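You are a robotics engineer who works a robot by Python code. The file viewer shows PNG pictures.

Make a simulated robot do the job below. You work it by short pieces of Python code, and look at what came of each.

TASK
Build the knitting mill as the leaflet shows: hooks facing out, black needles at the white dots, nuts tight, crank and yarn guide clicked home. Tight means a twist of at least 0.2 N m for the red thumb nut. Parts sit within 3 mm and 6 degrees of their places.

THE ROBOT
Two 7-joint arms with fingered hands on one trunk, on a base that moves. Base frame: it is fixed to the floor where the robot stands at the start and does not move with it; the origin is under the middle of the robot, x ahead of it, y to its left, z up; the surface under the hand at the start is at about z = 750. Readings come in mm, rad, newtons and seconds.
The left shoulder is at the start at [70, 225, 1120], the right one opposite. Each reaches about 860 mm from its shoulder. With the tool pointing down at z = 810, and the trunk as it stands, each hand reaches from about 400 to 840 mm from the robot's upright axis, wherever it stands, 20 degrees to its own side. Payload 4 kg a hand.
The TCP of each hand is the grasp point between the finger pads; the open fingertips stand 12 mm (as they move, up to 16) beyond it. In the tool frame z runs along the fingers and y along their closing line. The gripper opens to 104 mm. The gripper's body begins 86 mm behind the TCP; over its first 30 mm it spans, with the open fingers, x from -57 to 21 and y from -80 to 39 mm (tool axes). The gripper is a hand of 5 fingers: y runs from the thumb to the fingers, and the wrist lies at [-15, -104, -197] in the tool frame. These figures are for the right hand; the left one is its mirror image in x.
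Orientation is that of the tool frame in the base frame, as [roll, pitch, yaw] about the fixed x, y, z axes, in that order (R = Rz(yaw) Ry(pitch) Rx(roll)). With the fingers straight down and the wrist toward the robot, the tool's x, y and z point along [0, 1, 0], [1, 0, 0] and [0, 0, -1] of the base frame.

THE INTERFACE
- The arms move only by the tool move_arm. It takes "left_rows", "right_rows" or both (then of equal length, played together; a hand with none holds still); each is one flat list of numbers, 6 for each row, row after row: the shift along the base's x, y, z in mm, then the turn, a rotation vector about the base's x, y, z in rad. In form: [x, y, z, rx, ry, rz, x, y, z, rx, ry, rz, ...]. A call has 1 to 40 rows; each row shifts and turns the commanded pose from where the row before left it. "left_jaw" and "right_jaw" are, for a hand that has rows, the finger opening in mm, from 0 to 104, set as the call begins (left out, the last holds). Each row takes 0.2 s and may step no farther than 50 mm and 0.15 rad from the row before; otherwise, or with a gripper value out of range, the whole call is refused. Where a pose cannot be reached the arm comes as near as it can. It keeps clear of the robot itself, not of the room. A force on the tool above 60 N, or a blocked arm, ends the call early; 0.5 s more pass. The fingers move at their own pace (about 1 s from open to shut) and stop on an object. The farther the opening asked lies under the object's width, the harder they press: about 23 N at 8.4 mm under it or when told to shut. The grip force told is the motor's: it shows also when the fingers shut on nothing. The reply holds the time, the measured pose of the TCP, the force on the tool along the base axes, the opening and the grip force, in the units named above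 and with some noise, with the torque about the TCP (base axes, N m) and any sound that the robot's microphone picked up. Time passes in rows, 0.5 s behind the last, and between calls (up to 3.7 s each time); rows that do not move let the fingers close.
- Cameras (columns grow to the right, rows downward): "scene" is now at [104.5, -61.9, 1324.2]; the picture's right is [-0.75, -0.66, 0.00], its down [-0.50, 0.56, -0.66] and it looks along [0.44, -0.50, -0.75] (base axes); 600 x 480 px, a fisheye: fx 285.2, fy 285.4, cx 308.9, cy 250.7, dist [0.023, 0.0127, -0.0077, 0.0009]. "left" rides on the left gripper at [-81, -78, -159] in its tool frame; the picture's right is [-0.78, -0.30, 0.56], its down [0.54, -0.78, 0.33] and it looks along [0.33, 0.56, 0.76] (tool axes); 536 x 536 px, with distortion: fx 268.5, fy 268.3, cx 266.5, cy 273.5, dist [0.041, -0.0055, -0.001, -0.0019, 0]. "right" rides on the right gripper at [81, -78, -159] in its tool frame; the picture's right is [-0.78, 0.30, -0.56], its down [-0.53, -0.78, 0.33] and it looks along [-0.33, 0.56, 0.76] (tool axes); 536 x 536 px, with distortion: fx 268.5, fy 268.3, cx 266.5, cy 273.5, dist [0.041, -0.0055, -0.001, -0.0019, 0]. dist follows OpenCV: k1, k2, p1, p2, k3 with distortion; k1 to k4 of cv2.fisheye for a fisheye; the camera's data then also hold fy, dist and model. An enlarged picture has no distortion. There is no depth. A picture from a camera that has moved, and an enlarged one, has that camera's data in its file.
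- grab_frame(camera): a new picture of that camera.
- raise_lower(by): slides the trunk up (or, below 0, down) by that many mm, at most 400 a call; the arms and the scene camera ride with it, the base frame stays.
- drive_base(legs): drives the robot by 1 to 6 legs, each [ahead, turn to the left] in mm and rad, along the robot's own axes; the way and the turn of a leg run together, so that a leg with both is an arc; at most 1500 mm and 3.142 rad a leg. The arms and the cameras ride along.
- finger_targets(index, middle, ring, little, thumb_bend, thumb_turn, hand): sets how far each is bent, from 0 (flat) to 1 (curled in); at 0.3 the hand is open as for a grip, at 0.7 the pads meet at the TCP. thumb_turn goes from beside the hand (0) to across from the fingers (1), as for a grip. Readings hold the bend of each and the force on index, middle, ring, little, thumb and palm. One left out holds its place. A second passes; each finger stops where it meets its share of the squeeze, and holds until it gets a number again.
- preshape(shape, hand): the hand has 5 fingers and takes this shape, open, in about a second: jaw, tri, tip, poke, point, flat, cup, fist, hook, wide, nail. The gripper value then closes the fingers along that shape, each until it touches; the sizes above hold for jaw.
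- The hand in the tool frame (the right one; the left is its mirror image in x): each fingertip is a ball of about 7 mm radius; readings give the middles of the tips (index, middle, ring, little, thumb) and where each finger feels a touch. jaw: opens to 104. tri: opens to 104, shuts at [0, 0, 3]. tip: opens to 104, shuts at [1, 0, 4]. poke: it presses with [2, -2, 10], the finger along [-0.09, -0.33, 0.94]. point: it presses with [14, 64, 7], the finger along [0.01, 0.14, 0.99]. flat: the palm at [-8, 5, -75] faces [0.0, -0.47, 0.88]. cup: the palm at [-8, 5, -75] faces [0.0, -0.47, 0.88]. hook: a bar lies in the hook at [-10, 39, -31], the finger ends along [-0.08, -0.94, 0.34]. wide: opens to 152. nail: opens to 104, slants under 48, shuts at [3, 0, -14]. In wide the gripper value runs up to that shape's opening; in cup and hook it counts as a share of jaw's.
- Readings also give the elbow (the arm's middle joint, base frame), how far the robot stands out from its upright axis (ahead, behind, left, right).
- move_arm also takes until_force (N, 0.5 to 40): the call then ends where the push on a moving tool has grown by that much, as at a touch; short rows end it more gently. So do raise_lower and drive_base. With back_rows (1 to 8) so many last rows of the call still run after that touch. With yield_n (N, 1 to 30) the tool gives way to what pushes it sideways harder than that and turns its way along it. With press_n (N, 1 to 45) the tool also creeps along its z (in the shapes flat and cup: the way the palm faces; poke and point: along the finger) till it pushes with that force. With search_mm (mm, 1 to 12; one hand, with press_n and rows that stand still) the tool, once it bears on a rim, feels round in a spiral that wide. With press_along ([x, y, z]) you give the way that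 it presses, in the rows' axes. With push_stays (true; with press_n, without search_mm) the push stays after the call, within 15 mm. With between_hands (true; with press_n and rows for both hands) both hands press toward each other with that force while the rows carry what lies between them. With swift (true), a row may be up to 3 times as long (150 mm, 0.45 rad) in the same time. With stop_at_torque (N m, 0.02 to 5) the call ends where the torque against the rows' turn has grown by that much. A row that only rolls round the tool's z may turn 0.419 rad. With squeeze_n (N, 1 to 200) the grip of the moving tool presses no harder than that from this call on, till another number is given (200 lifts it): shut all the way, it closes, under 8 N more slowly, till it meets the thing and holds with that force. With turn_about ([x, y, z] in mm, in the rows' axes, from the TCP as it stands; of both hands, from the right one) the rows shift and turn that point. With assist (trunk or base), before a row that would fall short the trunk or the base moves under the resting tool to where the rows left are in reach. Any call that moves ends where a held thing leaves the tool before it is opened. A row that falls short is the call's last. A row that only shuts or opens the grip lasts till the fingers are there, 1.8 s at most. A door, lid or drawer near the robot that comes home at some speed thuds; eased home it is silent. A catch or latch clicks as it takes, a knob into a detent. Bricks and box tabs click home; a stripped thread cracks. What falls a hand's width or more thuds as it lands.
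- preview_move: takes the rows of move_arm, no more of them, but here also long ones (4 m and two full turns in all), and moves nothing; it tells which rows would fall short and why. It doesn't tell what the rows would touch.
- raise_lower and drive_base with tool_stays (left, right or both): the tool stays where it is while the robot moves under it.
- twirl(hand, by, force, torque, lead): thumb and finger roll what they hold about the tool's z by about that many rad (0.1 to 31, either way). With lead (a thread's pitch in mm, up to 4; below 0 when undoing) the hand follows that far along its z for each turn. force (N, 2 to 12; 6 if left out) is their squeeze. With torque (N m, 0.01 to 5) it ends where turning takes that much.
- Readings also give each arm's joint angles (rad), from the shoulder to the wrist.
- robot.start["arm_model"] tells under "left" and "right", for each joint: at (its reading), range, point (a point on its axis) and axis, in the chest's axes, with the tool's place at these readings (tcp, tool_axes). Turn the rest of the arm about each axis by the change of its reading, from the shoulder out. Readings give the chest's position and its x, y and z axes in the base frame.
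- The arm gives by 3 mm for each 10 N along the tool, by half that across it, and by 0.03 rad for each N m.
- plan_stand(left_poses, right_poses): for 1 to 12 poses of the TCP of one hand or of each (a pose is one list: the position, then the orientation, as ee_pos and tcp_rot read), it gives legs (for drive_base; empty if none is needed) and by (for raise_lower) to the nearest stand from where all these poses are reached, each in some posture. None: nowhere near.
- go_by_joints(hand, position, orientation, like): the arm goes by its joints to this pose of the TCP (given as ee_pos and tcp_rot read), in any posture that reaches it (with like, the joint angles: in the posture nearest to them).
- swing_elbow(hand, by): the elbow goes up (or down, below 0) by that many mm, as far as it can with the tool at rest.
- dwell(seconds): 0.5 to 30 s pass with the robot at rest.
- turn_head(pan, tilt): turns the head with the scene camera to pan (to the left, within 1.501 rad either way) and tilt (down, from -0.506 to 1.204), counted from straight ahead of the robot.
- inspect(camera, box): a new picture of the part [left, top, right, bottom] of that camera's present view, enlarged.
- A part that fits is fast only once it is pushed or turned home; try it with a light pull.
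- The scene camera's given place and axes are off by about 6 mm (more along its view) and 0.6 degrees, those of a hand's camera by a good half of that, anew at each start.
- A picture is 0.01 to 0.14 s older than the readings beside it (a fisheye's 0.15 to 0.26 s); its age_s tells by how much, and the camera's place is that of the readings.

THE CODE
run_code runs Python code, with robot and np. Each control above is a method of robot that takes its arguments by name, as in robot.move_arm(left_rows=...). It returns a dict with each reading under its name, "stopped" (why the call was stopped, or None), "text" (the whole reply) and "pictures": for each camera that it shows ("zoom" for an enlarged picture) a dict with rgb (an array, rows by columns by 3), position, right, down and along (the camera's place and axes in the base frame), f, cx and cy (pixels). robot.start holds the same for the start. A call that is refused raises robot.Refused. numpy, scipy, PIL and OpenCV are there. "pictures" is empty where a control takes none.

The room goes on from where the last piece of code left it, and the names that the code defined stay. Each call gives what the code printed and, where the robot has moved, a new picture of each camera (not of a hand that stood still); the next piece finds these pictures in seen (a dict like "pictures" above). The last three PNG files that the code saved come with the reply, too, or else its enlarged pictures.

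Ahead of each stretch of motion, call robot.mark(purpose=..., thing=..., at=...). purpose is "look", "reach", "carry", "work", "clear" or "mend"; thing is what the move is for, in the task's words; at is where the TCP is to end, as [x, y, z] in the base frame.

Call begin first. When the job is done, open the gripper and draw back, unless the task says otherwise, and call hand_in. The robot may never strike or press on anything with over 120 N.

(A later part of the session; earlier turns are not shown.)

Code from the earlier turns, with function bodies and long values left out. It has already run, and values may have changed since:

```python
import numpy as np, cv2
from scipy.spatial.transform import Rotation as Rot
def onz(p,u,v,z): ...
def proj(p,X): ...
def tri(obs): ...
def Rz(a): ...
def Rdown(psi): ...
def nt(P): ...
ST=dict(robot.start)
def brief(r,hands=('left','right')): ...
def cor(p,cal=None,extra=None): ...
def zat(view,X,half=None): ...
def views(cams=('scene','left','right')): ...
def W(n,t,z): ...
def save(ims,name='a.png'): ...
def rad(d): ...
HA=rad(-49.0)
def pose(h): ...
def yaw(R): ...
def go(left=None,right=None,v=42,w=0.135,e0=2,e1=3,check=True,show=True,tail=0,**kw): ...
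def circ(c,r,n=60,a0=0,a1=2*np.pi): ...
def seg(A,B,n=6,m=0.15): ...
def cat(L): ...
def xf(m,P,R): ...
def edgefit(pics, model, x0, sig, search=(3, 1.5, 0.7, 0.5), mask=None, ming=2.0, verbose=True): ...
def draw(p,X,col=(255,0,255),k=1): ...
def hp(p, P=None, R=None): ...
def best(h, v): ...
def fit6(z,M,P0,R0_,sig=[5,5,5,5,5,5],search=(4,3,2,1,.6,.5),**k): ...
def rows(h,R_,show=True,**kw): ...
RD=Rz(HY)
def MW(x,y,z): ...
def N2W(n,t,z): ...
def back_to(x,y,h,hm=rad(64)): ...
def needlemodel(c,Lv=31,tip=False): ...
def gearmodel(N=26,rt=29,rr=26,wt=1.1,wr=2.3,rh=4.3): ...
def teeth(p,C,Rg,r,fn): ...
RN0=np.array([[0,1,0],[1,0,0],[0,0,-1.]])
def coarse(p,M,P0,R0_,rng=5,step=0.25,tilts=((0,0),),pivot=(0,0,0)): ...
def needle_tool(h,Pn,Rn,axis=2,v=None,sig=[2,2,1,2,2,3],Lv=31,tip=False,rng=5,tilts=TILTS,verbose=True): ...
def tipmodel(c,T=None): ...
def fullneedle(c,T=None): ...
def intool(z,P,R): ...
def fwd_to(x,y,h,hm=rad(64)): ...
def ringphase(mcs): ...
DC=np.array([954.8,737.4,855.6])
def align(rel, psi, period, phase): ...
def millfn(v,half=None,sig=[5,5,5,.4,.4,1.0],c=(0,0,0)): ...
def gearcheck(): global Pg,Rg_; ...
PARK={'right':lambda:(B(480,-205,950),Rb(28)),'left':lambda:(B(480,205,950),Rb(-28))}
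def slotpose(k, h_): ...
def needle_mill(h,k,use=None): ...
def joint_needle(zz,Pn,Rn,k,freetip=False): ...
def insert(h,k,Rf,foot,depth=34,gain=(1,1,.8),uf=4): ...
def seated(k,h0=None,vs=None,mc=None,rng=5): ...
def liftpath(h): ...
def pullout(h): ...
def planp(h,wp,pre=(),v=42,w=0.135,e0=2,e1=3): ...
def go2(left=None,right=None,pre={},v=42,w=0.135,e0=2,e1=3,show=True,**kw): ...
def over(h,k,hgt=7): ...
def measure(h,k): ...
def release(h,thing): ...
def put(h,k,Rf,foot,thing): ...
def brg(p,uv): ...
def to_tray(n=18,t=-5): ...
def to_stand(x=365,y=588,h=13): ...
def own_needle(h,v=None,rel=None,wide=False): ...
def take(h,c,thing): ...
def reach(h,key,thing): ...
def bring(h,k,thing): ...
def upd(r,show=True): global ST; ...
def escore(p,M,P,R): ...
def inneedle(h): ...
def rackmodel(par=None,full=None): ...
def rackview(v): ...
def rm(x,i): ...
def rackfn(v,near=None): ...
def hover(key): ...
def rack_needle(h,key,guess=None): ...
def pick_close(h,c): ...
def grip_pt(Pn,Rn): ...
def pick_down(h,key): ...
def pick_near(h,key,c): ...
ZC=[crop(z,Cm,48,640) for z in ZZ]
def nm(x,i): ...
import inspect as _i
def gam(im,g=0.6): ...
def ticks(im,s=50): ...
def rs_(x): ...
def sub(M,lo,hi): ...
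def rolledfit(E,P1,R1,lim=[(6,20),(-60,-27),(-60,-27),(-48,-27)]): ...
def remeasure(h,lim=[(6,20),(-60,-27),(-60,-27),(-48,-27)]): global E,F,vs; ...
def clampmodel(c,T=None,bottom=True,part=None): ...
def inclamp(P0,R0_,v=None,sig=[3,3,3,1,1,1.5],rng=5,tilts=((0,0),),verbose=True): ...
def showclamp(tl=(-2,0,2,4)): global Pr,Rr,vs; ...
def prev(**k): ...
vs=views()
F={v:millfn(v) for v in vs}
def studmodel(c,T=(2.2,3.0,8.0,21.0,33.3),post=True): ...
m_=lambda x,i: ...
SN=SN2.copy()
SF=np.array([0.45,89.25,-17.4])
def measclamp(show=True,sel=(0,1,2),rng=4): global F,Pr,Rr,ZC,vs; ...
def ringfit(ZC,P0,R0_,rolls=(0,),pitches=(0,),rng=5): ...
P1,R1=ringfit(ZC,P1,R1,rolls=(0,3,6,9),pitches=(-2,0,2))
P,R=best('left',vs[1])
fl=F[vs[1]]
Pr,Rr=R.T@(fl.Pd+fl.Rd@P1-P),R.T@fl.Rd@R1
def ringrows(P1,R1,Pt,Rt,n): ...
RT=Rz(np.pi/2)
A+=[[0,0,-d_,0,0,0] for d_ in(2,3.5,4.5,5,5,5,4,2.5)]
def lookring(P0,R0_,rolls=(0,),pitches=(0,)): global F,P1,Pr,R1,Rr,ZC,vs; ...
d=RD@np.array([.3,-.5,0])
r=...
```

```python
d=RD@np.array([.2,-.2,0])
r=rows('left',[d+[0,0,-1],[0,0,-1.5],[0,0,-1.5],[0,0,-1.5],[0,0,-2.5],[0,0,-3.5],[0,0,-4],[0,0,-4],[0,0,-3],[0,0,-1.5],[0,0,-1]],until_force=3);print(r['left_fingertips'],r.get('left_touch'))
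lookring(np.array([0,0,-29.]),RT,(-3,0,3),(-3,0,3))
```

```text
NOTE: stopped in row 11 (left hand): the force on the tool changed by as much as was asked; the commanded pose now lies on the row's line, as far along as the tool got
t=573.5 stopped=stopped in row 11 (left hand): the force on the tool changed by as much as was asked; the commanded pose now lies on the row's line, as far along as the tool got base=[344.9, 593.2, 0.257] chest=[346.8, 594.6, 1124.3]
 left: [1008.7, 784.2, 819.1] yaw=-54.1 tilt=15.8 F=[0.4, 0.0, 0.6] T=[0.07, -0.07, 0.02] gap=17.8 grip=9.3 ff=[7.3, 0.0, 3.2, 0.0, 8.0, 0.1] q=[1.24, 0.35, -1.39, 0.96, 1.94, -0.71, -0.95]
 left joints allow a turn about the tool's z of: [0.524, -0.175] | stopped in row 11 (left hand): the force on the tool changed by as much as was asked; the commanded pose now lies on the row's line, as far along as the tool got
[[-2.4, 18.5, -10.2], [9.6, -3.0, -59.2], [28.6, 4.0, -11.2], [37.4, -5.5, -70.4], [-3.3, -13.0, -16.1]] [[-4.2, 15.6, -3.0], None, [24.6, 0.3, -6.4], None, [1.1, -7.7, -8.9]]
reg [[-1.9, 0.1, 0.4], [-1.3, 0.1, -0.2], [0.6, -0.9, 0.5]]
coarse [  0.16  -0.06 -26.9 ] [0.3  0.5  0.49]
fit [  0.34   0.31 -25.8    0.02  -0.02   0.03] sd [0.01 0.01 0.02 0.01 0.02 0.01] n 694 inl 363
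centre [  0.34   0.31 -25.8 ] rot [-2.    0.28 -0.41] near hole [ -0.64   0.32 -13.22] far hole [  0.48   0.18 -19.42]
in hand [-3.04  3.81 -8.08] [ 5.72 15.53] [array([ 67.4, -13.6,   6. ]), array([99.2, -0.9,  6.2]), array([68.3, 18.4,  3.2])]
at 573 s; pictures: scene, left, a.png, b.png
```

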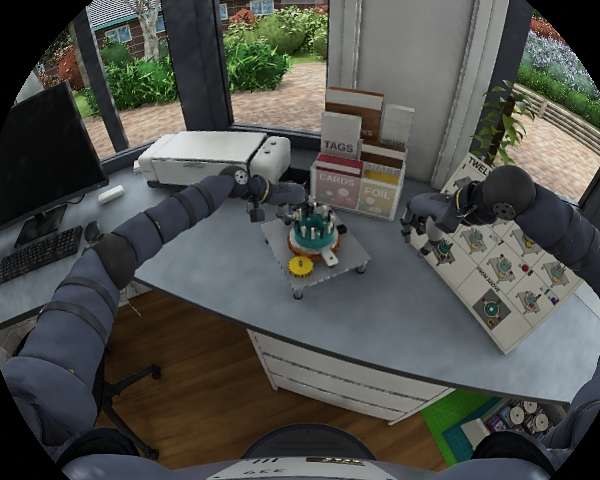

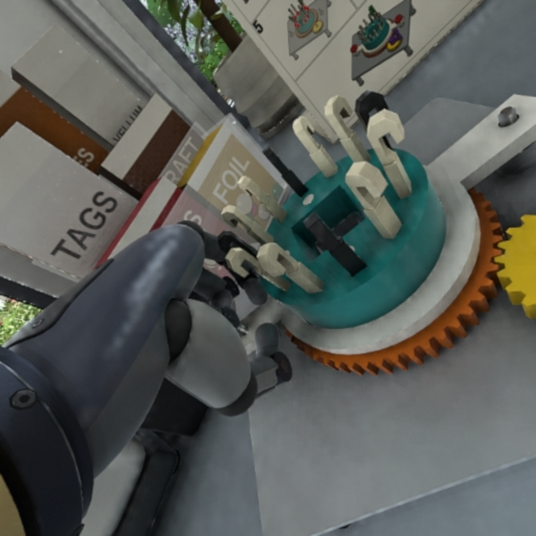

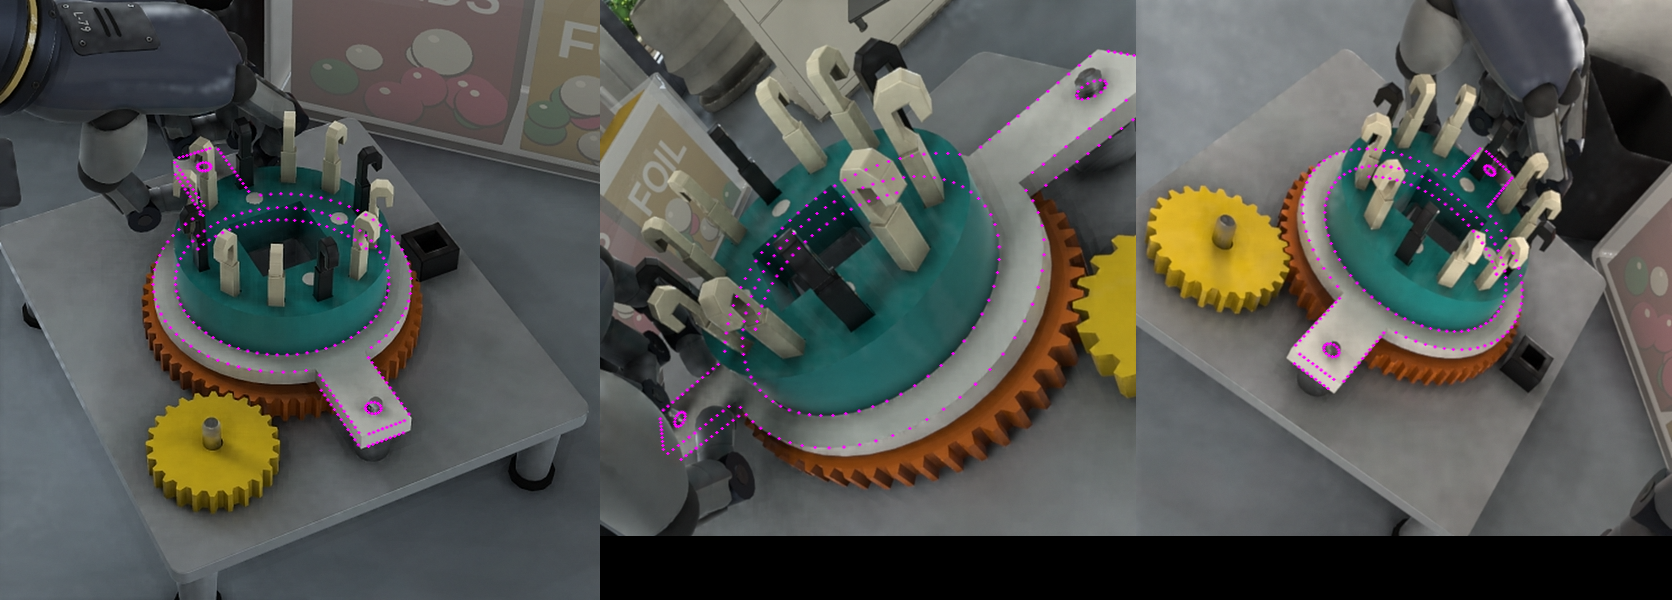

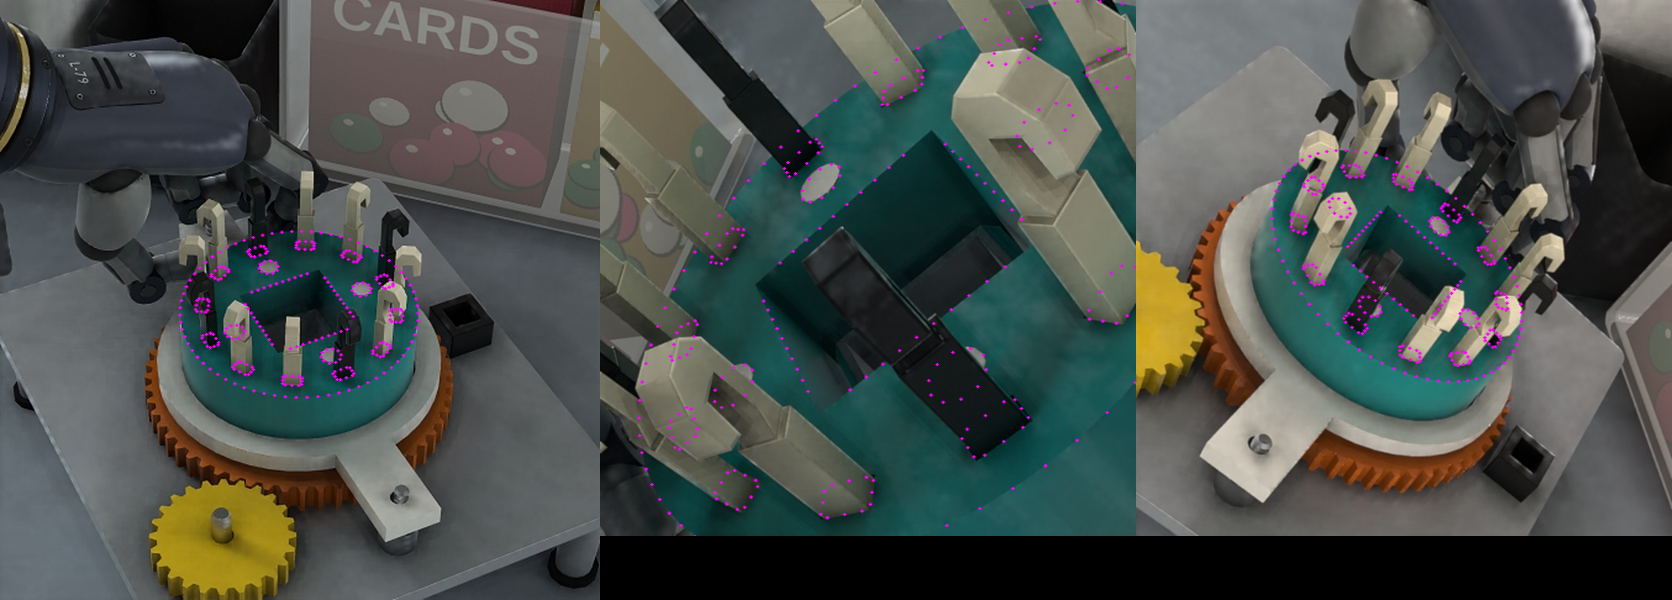

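```python
robot.mark(purpose='clear',thing='white clamp ring',at=PARK['left']()[0].tolist())
r=rows('left',[RD@np.array([0,1.5,0.5]),[0,0,0]],jaw=34);print(r['left_fingertips'],r.get('left_touch'))
if max(r['left_finger forces'])<4:
    P,R=pose('left');Pp,Rp=PARK['left']()
    r=go2(left=[(P+RD@np.array([0,14,70]),Rdown(yaw(R)),25),(P+RD@np.array([-10,25,115]),Rdown(yaw(R)),25),(Pp,Rp)],pre={'left':[RD@np.array([0,1,3]),RD@np.array([0,1.5,7]),RD@np.array([0,1.5,10])]},e0=1,v=36)
    lookring(np.array([0,0,-29.5]),RT,(0,),(-2,0))
```

```text
t=574.3 stopped=None base=[344.9, 593.2, 0.257] chest=[347.1, 594.7, 1124.3]
 left: [1011.1, 785.1, 818.8] yaw=-54.1 tilt=15.9 F=[-0.1, -1.0, 0.7] T=[-0.03, 0.02, 0.0] gap=21.4 grip=0.0 ff=[0.0, 0.1, 0.0, 0.0, 0.0, 0.0] q=[1.24, 0.35, -1.39, 0.95, 1.95, -0.72, -0.96]
 left joints allow a turn about the tool's z of: [0.524, -0.175]
[[-3.4, 23.3, -9.7], [9.6, -3.0, -59.2], [28.8, 2.5, -12.9], [37.4, -5.5, -70.4], [-3.0, -17.7, -15.5]] None
t=578.2 stopped=None base=[344.9, 593.2, 0.257] chest=[347.2, 594.6, 1122.9]
 left: [757.7, 913.8, 949.4] yaw=-13.5 tilt=0.0 F=[-0.4, -0.4, 0.0] T=[-0.02, -0.02, -0.01] gap=34.0 grip=0.1 ff=[0.0, 0.0, 0.0, 0.0, 0.1, 0.0] q=[1.76, 1.18, -1.7, 2.2, 1.29, -1.02, 0.64]
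 left joints allow a turn about the tool's z of: [3.491, -2.269]
reg [[-1.9, -0.1, 0.5], [-0.7, 1.5, 0.5], [0.7, -0.9, 0.5]]
coarse [  0.27   0.07 -28.77] [0.36 0.18 0.2 ]
fit [  0.14   0.37 -29.03  -0.    -0.    -0.  ] sd [0.01 0.01 0.02 0.01 0.02 0.01] n 776 inl 359
centre [  0.14   0.37 -29.03] rot [ 0.03  0.07 -0.34] near hole [ -0.7    0.6  -19.63] far hole [  0.21   0.57 -19.48]
in hand [-70.39 273.11 123.06] [0.06 0.11] [array([-27.1, 240.5, 137.1]), array([-24.8, 283.2, 178.2]), array([-56.5, 279.6, 137.3])]
at 578 s; pictures: scene, left, a.png, b.png
```

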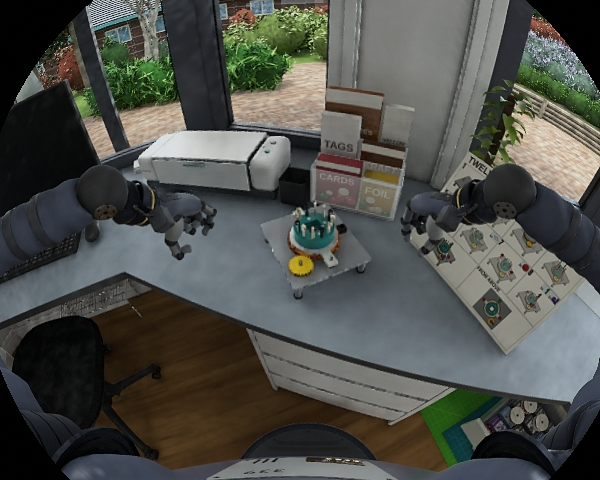

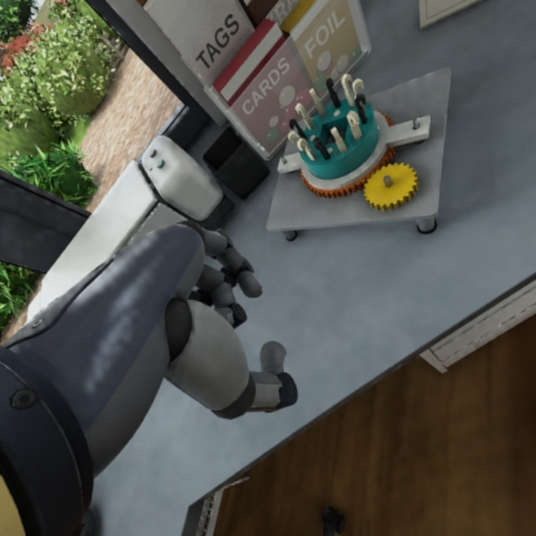

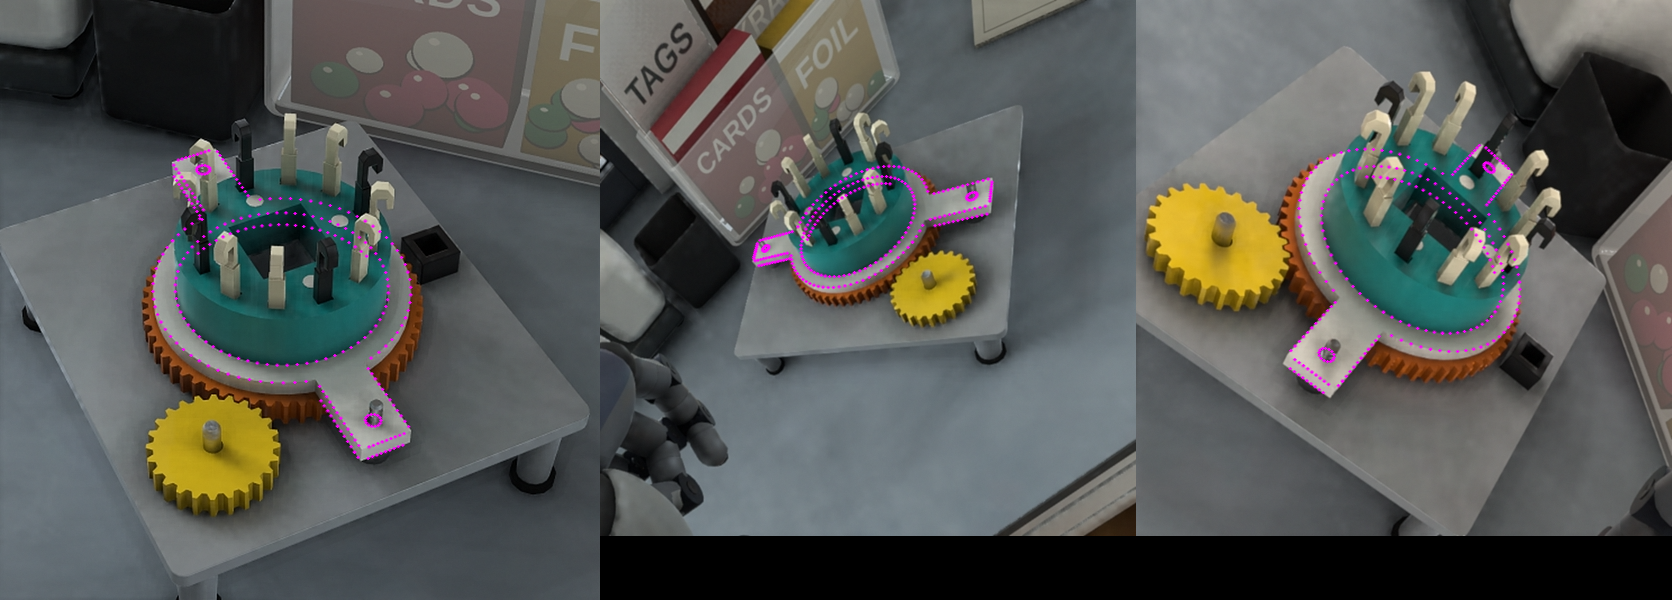

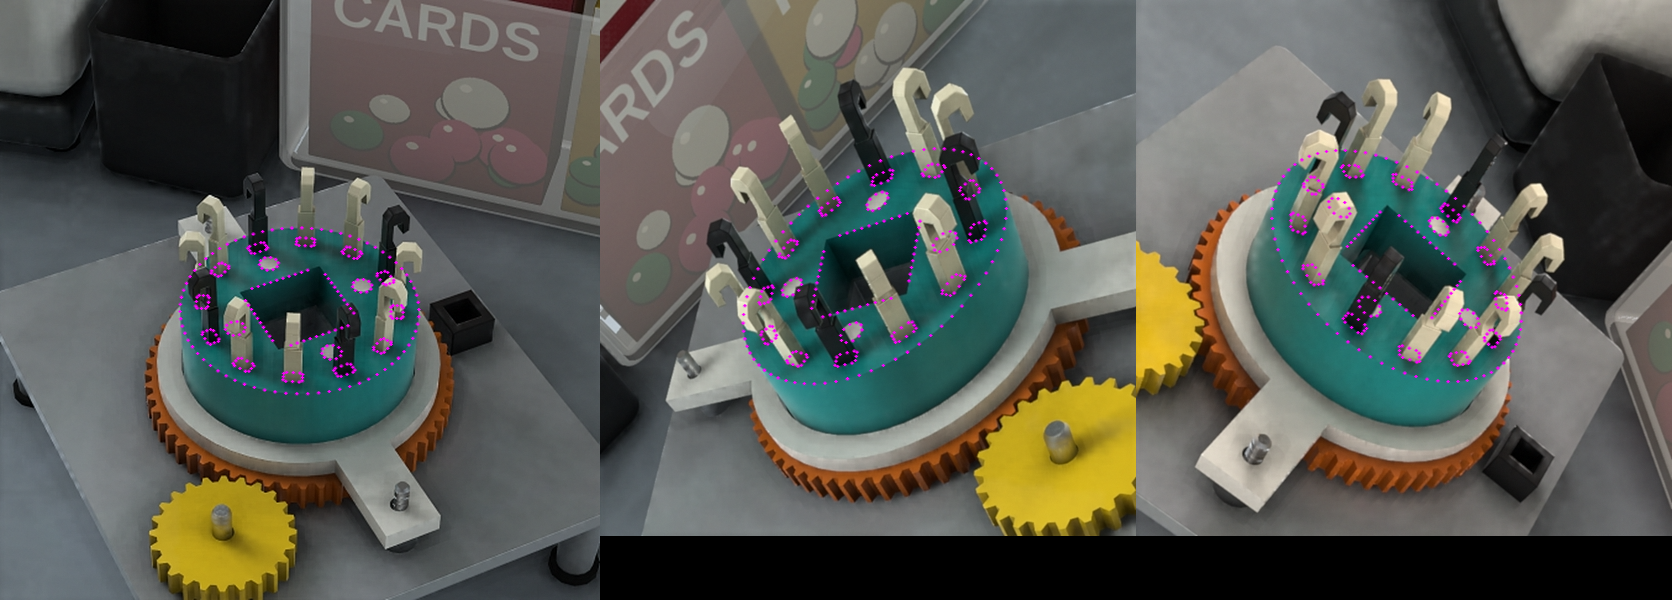

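```python
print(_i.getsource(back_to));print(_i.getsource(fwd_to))
PA=W(15,70,0);print(back_to(PA[0],PA[1],HA))
vs=views()
a=robot.inspect(camera='scene',box=[455,235,575,355])['pictures']['zoom']['rgb']
b=robot.inspect(camera='right',box=[270,370,430,530])['pictures']['zoom']['rgb']
c_=zat(vs[2],MW(*SN)+[0,0,-5],20)['rgb']
save([a,b,c_],'a.png')
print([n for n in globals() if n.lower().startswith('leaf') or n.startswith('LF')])
```

```text
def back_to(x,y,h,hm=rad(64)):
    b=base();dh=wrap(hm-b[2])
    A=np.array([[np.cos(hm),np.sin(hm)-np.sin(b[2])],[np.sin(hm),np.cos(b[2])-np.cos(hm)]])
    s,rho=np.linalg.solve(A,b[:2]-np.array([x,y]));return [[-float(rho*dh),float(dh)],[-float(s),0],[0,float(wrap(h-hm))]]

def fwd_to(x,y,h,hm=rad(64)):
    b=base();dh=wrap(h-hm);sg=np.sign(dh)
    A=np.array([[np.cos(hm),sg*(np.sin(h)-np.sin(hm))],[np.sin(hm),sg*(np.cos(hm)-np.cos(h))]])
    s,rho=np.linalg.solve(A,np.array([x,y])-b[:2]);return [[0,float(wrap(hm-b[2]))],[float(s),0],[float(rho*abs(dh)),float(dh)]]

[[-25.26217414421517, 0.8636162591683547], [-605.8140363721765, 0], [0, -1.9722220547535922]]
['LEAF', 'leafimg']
at 578 s; pictures: a.png
```

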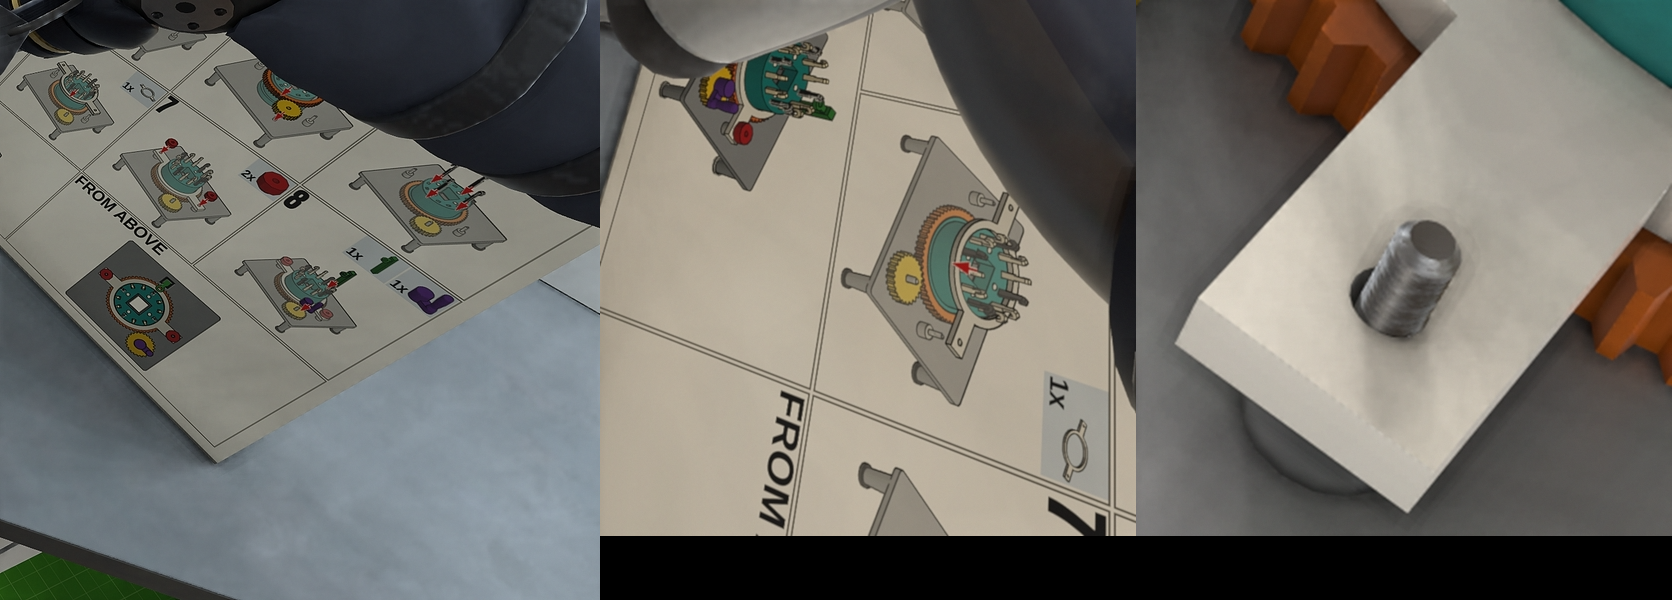

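```python
robot.mark(purpose='reach',thing='red thumb nuts',at=W(705,281,768).tolist())
to_tray(n=15,t=70)
vs=views()
N1=W(706,279,770);N2=W(668,78,770)
ims=[[cor(zat(v,N,h_)) for v,h_ in zip(vs,(25,25,25))] for N in(N1,N2)]
save([draw(z,[N1]) for z in ims[0]],'a.png');save([draw(z,[N2]) for z in ims[1]],'b.png');ZNUT=ims
```

```text
at tray [  17.22   63.87 1123.3 ] -47.3 None
at 589 s; pictures: scene, right, left, a.png, b.png
```

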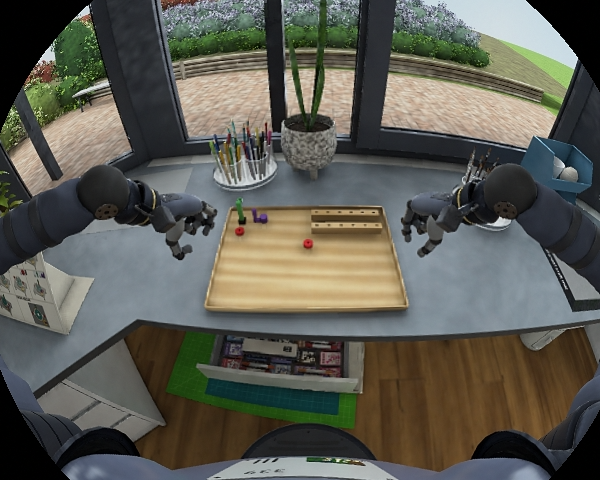

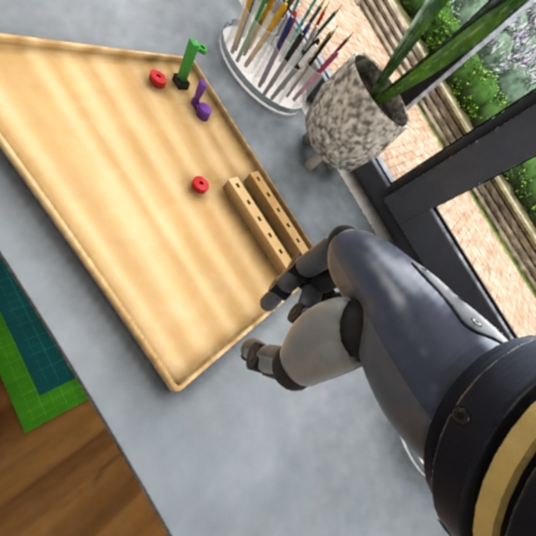

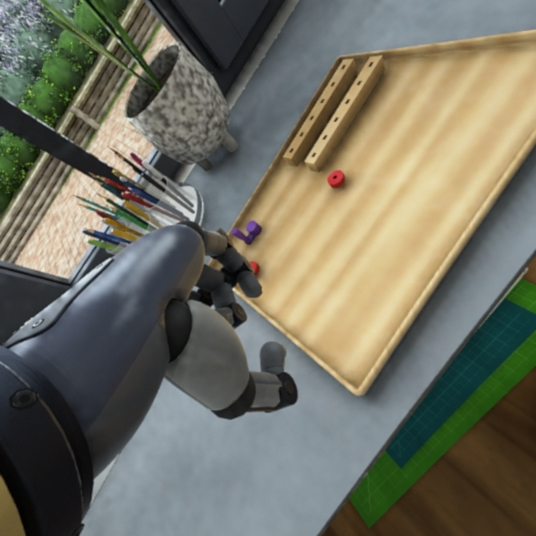

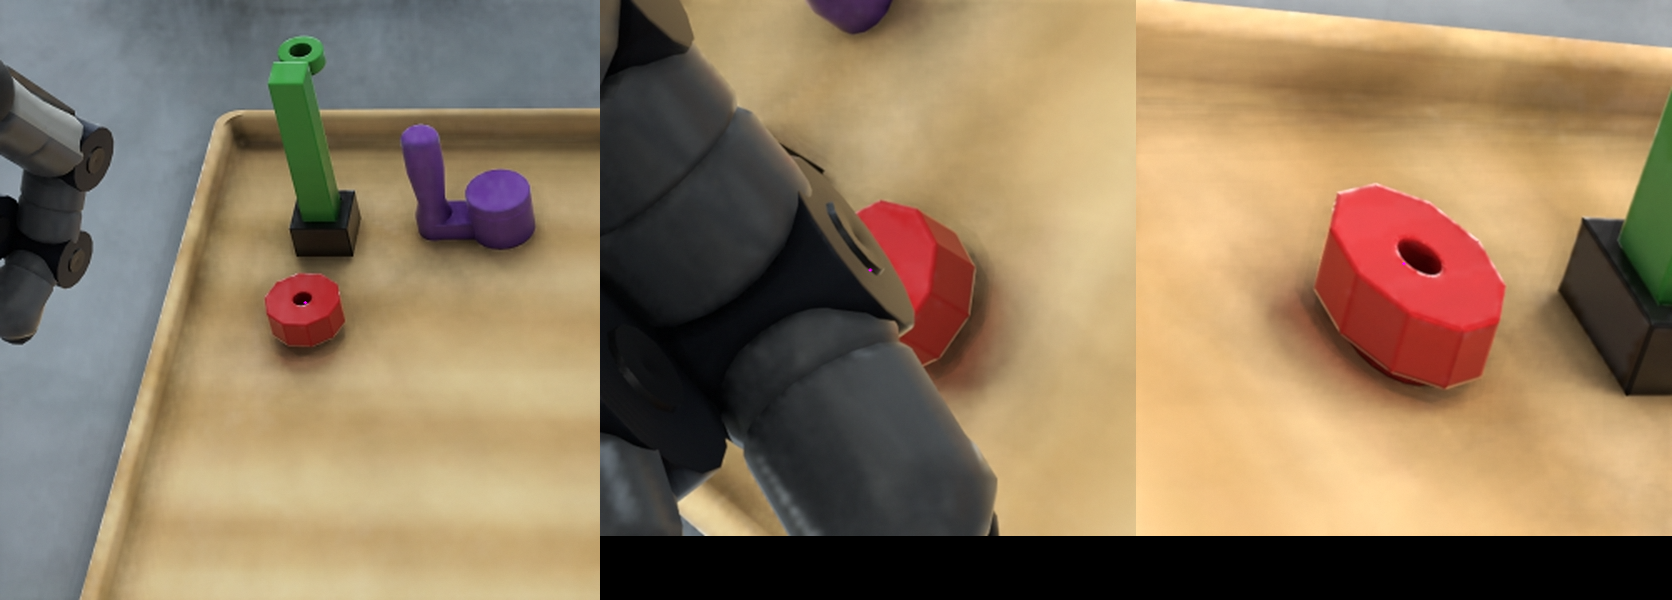

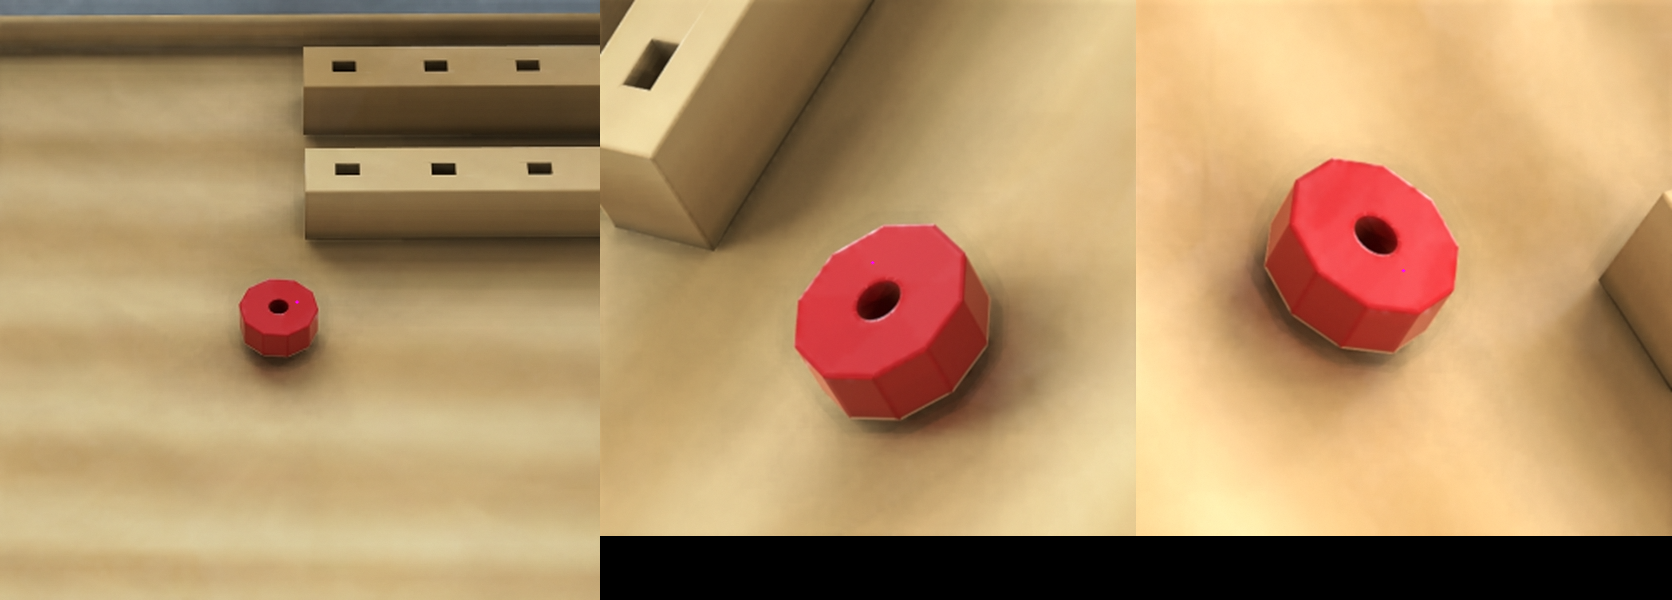

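```python
NUT=np.array([12.0,10.0,2.7])
def nutmodel(c,T=None):
    Rv,H,rh=NUT if T is None else T;L=[circ([0,0,0],rh,14)];az=np.arctan2(c[1],c[0])
    a=np.arange(11)*np.pi/5+np.pi/10;V=np.stack([Rv*np.cos(a),Rv*np.sin(a),0*a],1);d=np.hypot(c[0],c[1])
    fr=[d*np.cos(a[i]+np.pi/10-az)>14 for i in range(10)]
    for i in range(10):
        L.append(seg(V[i],V[i+1],4,.2))
        if fr[i]: L.append(seg(V[i]-[0,0,H],V[i+1]-[0,0,H],4,.2))
        if fr[i] or fr[i-1]: L.append(seg(V[i],V[i]-[0,0,H],4,.2))
    return cat(L)
def nutcoarse(z,P0,R0_,rng=7,angs=np.arange(-18,18,4.)):
    out=[]
    for a in angs:
        R1=R0_@Rz(rad(a));P1,_,s=coarse(z,nutmodel(R1.T@(z['position']-P0)),P0,R1,rng,0.4);out.append((s,P1,R1))
    return max(out,key=lambda t:t[0])
NW_={}
for k,(N,zs) in enumerate([(N1,[ZNUT[0][0],ZNUT[0][2]]),(N2,ZNUT[1])]):
    cs=[nutcoarse(z,N,np.eye(3)) for z in zs];R0_=max(cs,key=lambda t:t[0])[2];print([np.degrees(np.arctan2(c[2][1,0],c[2][0,0])).round(0) for c in cs])
    R0_=cs[-1][2];n=len(zs)
    m_=lambda x,i: xf(nutmodel(R0_.T@(zs[i]['position']-N),x[3*n+1:]),x[3*i:3*i+3],Rz(rad(x[3*n]))@R0_)
    x=edgefit(zs,m_,np.r_[np.concatenate([c[1] for c in cs]),0,NUT],[.7]*(3*n)+[4,1,2,.4],search=(1.5,1,.6,.4),ming=1)
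    X,e=tri([(z,*proj(z,x[3*i:3*i+3])) for i,z in enumerate(zs)]);NW_[k]=(X,np.arctan2(R0_[1,0],R0_[0,0])+rad(x[3*n]));print(nt(X),e,np.degrees(NW_[k][1]),x[3*n+1:])
    save([draw(z,m_(x,i)[0]) for i,z in enumerate(zs)],'ab'[k]+'.png')
NUT=x[3*n+1:].copy()
zs=ZNUT[0][0];print([nt(onz(zs,u,v,z_)) for u,v,z_ in[(292,256,757),(352,256,757),(272,82,829),(308,82,829)]])
```

```text
[np.float64(-14.0), np.float64(14.0)]
fit [ 675.19 -349.73  771.06  673.79 -351.66  772.49    5.77   13.26   10.65    3.17] sd [0.42 0.22 0.45 0.49 0.02 0.35 0.13 0.02 0.04 0.02] n 196 inl 132
[709.92 281.17 768.93] [0.63 0.63] 19.76502763173688 [13.26 10.65  3.17]
[np.float64(-18.0), np.float64(-18.0), np.float64(-6.0)]
fit [ 501.02 -448.06  768.69  498.08 -447.14  768.54  501.7  -448.16  769.76   -8.07   13.36   11.51    3.29] sd [0.29 0.31 0.46 0.07 0.37 0.39 0.34 0.1  0.38 0.1  0.02 0.04 0.02] n 294 inl 225
[664.22  83.62 771.24] [0.51 1.75 1.54] -14.06856644556363 [13.36 11.51  3.29]
[array([742.77, 293.47, 757.  ]), array([743.45, 271.37, 757.  ]), array([754.62, 288.91, 829.  ]), array([755. , 276.4, 829. ])]
at 589 s; pictures: a.png, b.png
```

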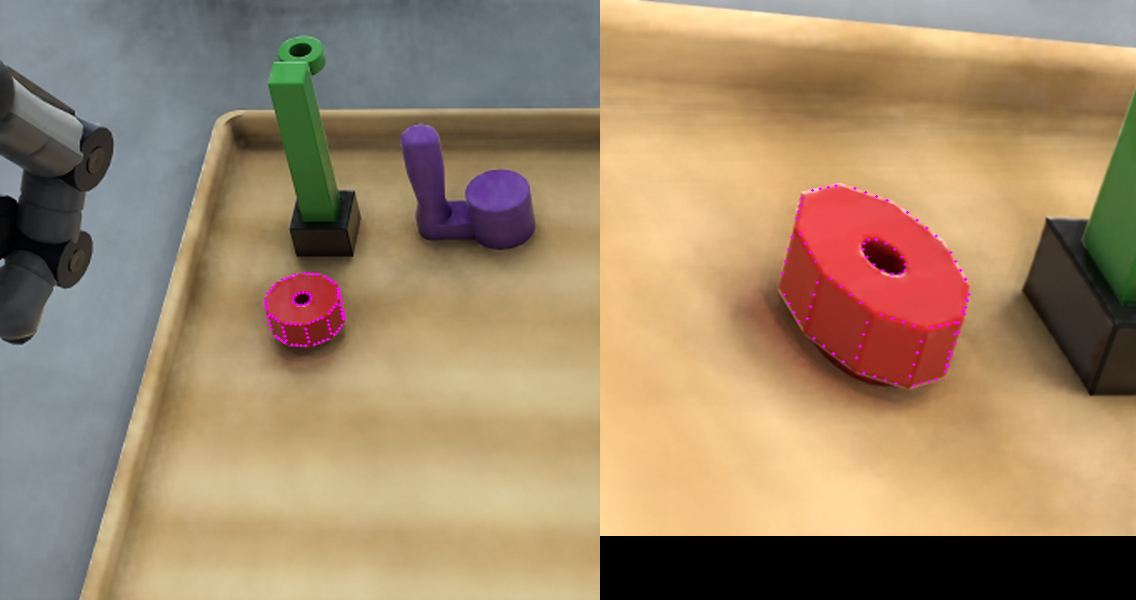

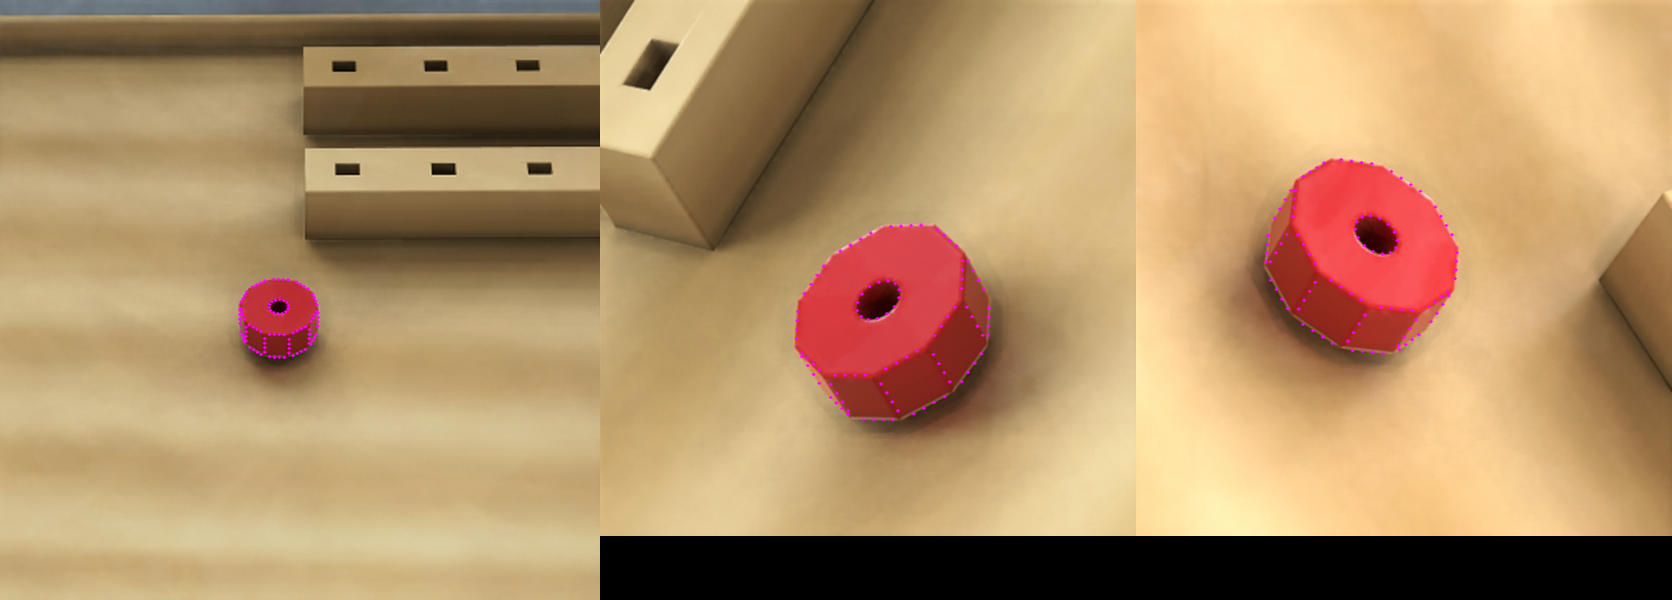

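```python
NUT=np.array([13.3,11.0,3.2]);ZT=771.5
NP={'left':W(708.5,281,ZT),'right':W(664.2,83.5,ZT)};NY={'left':rad(19.8),'right':rad(-13)}
wp={h:[(NP[h]+[0,0,95],Rdown(NY[h]),30),(NP[h]+[0,0,28],None)] for h in NP}
prev(left=wp['left']+[(NP['left'],None)],right=wp['right']+[(NP['right'],None)])
r=upd(robot.preshape(shape='tip',hand='left'),False)
r=go(**wp,left_jaw=36,right_jaw=36);print(r['left_fingertips'],r['right_fingertips'])
def nuttool(h,P0,R0_,v=None,sig=[2,2,.05,.05,.05,4],angs=(-8,-4,0,4,8),rng=6):
    v=v or views((h,))[0];P,R=best(h,v);z=hp(zat(v,P+R@P0,35))
    s,P1,R1=nutcoarse(z,P0,R0_,rng,angs);d=P1-z['position'];P1=z['position']+d*(P0[2]-z['position'][2])/d[2]
    return fit6(z,nutmodel(R1.T@(z['position']-P1)),P1,R1,sig=sig,search=(1.5,1,.6,.4),ming=1,verbose=False)
NT_={};ims=[]
for h in NP:
    v=views((h,))[0];P,R=best(h,v);Pn,Rn,im=nuttool(h,R.T@(NP[h]-P),R.T@Rz(NY[h]),v);NT_[h]=(Pn,Rn);ims.append(im)
    print(h,Pn,'exp',R.T@(NP[h]-P),np.degrees(Rot.from_matrix(RN0.T@Rn).as_rotvec()))
    Pn2,Rn2,_=nuttool(h,Pn,Rn,v,sig=[5,5,8,.05,.05,4],angs=(0,),rng=1);print(' free depth',Pn2)
save(ims,'a.png')
```

```text
every row is in reach
t=594.0 stopped=None base=[61.5, 23.0, -0.822] chest=[60.1, 27.9, 1125.2]
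 left: [675.5, -350.0, 798.6] yaw=19.5 tilt=0.1 F=[0.0, -1.1, -0.1] T=[0.03, 0.02, -0.02] gap=33.5 grip=0.2 ff=[0.0, 0.0, 0.0, 0.1, 0.0, 0.1] q=[1.42, 0.21, -1.75, 0.87, 0.97, -1.52, 1.93]
 right: [499.2, -444.9, 800.8] yaw=-12.9 tilt=0.1 F=[-0.2, 0.1, 0.8] T=[0.0, 0.02, 0.0] gap=34.1 grip=0.1 ff=[0.0, 0.0, 0.0, 0.0, 0.1, 0.1] q=[1.19, 0.31, -1.35, 1.28, 0.96, -0.95, 0.41]
 left joints allow a turn about the tool's z of: [2.443, -0.349] | right joints allow a turn about the tool's z of: [1.396, -1.047]
[[0.3, 25.2, 4.1], [8.3, -4.6, -47.0], [24.9, -6.9, -55.2], [36.3, -9.1, -61.9], [-0.4, -27.1, 3.7]] [[0.1, 24.5, 4.5], [-8.8, -3.7, -46.6], [-24.7, -6.8, -56.4], [-37.3, -8.4, -61.1], [-0.2, -25.7, 2.4]]
left [-1.06 -1.3  27.28] exp [-1.45  1.1  27.29] [ 0.06  0.04 -0.32]
 free depth [-1.94 -2.27 25.25]
right [-3.    1.15 29.16] exp [-2.43  0.42 29.18] [-0.07 -0.1  -3.86]
 free depth [-2.39  0.52 27.85]
at 594 s; pictures: scene, right, left, a.png
```

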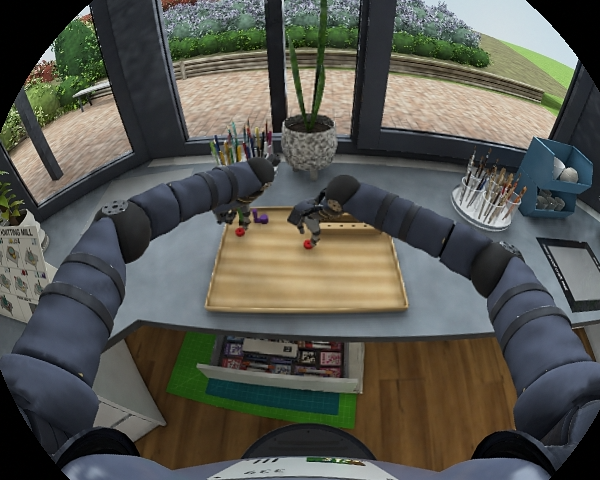

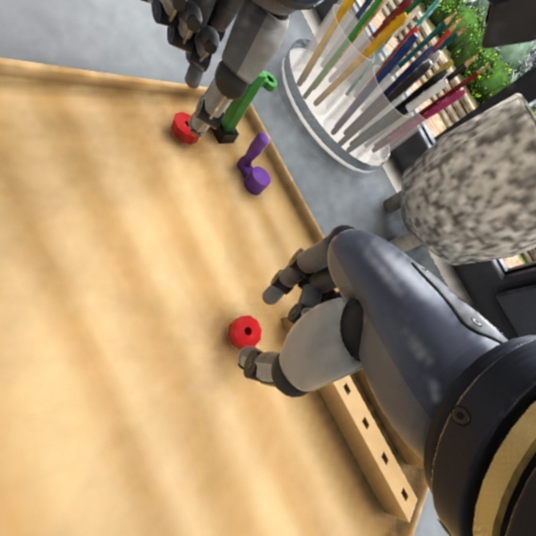

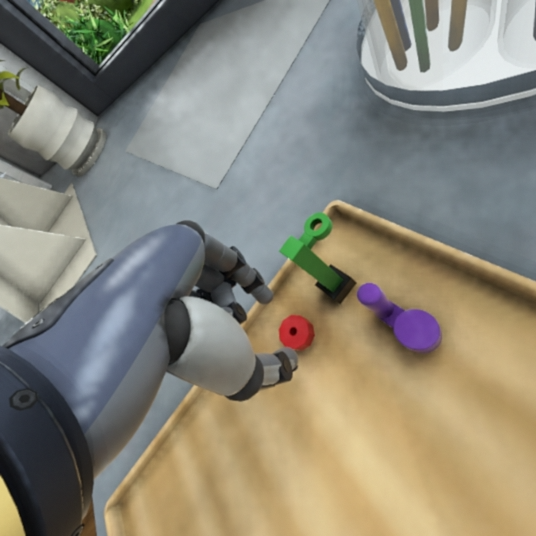

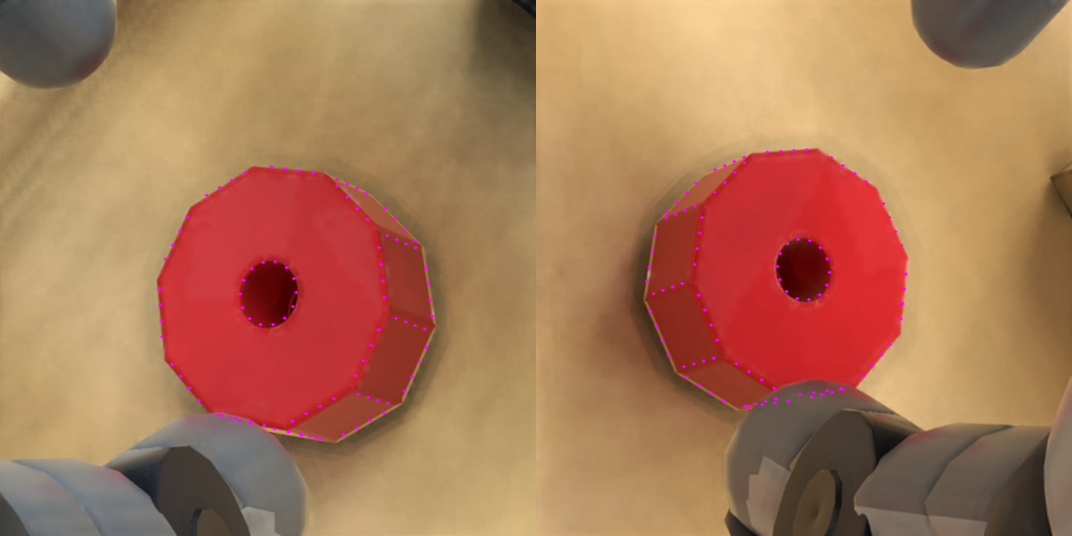

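```python
def both(d,show=True,**kw):
    n=max(len(v) for v in d.values());args={}
    for h,R_ in d.items():
        R_=[list(a)+[0]*(6-len(a)) for a in R_];R_+=[[0]*6]*(n-len(R_));args[h+'_rows']=np.array(R_,float).ravel().round(5).tolist()
    r=upd(robot.move_arm(**args,**kw),False)
    if show: brief(r,list(d))
    return r
tg={'left':(np.array([-1.4,-1.7,26.5]),-0.3),'right':(np.array([-2.6,.75,28.3]),-3.9)};D={}
for h,(p,a) in tg.items():
    P,R=pose(h);d=R@np.array([p[0],p[1]+.7,0]);dz=p[2]+2
    D[h]=[[*(d*.5+[0,0,-4]),0,0,rad(a)/2],[*(d*.5+[0,0,-7]),0,0,rad(a)/2]]+[[0,0,-(dz-11)*f] for f in(.4,.32,.18,.1)]
r=both(D);ims=[]
for h in tg:
    Pn,Rn,im=nuttool(h,np.array([0,-.7,-2.]),RN0,sig=[3,3,3,.05,.05,4],angs=(-4,0,4),rng=3);NT_[h]=(Pn,Rn);ims.append(im)
    print(h,Pn,np.degrees(Rot.from_matrix(RN0.T@Rn).as_rotvec()),r[h+'_fingertips'][0],r[h+'_fingertips'][4])
save(ims,'a.png')
```

```text
t=595.5 stopped=None base=[61.5, 23.0, -0.822] chest=[60.1, 27.7, 1125.2]
 left: [675.2, -351.5, 770.4] yaw=19.5 tilt=0.1 F=[-0.8, -0.5, -0.7] T=[0.0, -0.04, -0.02] gap=33.5 grip=0.0 ff=[0.0, 0.0, 0.0, 0.0, 0.1, 0.1] q=[1.37, 0.18, -1.75, 0.8, 0.95, -1.48, 1.93]
 right: [499.0, -447.2, 770.3] yaw=-16.8 tilt=0.1 F=[-0.1, 0.0, 1.7] T=[0.0, -0.06, 0.02] gap=34.1 grip=0.0 ff=[0.1, 0.1, 0.0, 0.0, 0.0, 0.0] q=[1.14, 0.29, -1.36, 1.24, 0.86, -0.92, 0.5]
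 left joints allow a turn about the tool's z of: [1.571, -0.349] | right joints allow a turn about the tool's z of: [1.222, -1.047]
left [-0.86 -1.44 -2.49] [ 0.02 -0.01  3.08] [0.3, 25.2, 4.1] [-0.4, -27.1, 3.7]
right [ 0.42 -1.17 -2.35] [0.   0.   0.96] [0.1, 24.5, 4.5] [-0.2, -25.7, 2.4]
at 596 s; pictures: scene, right, left, a.png
```

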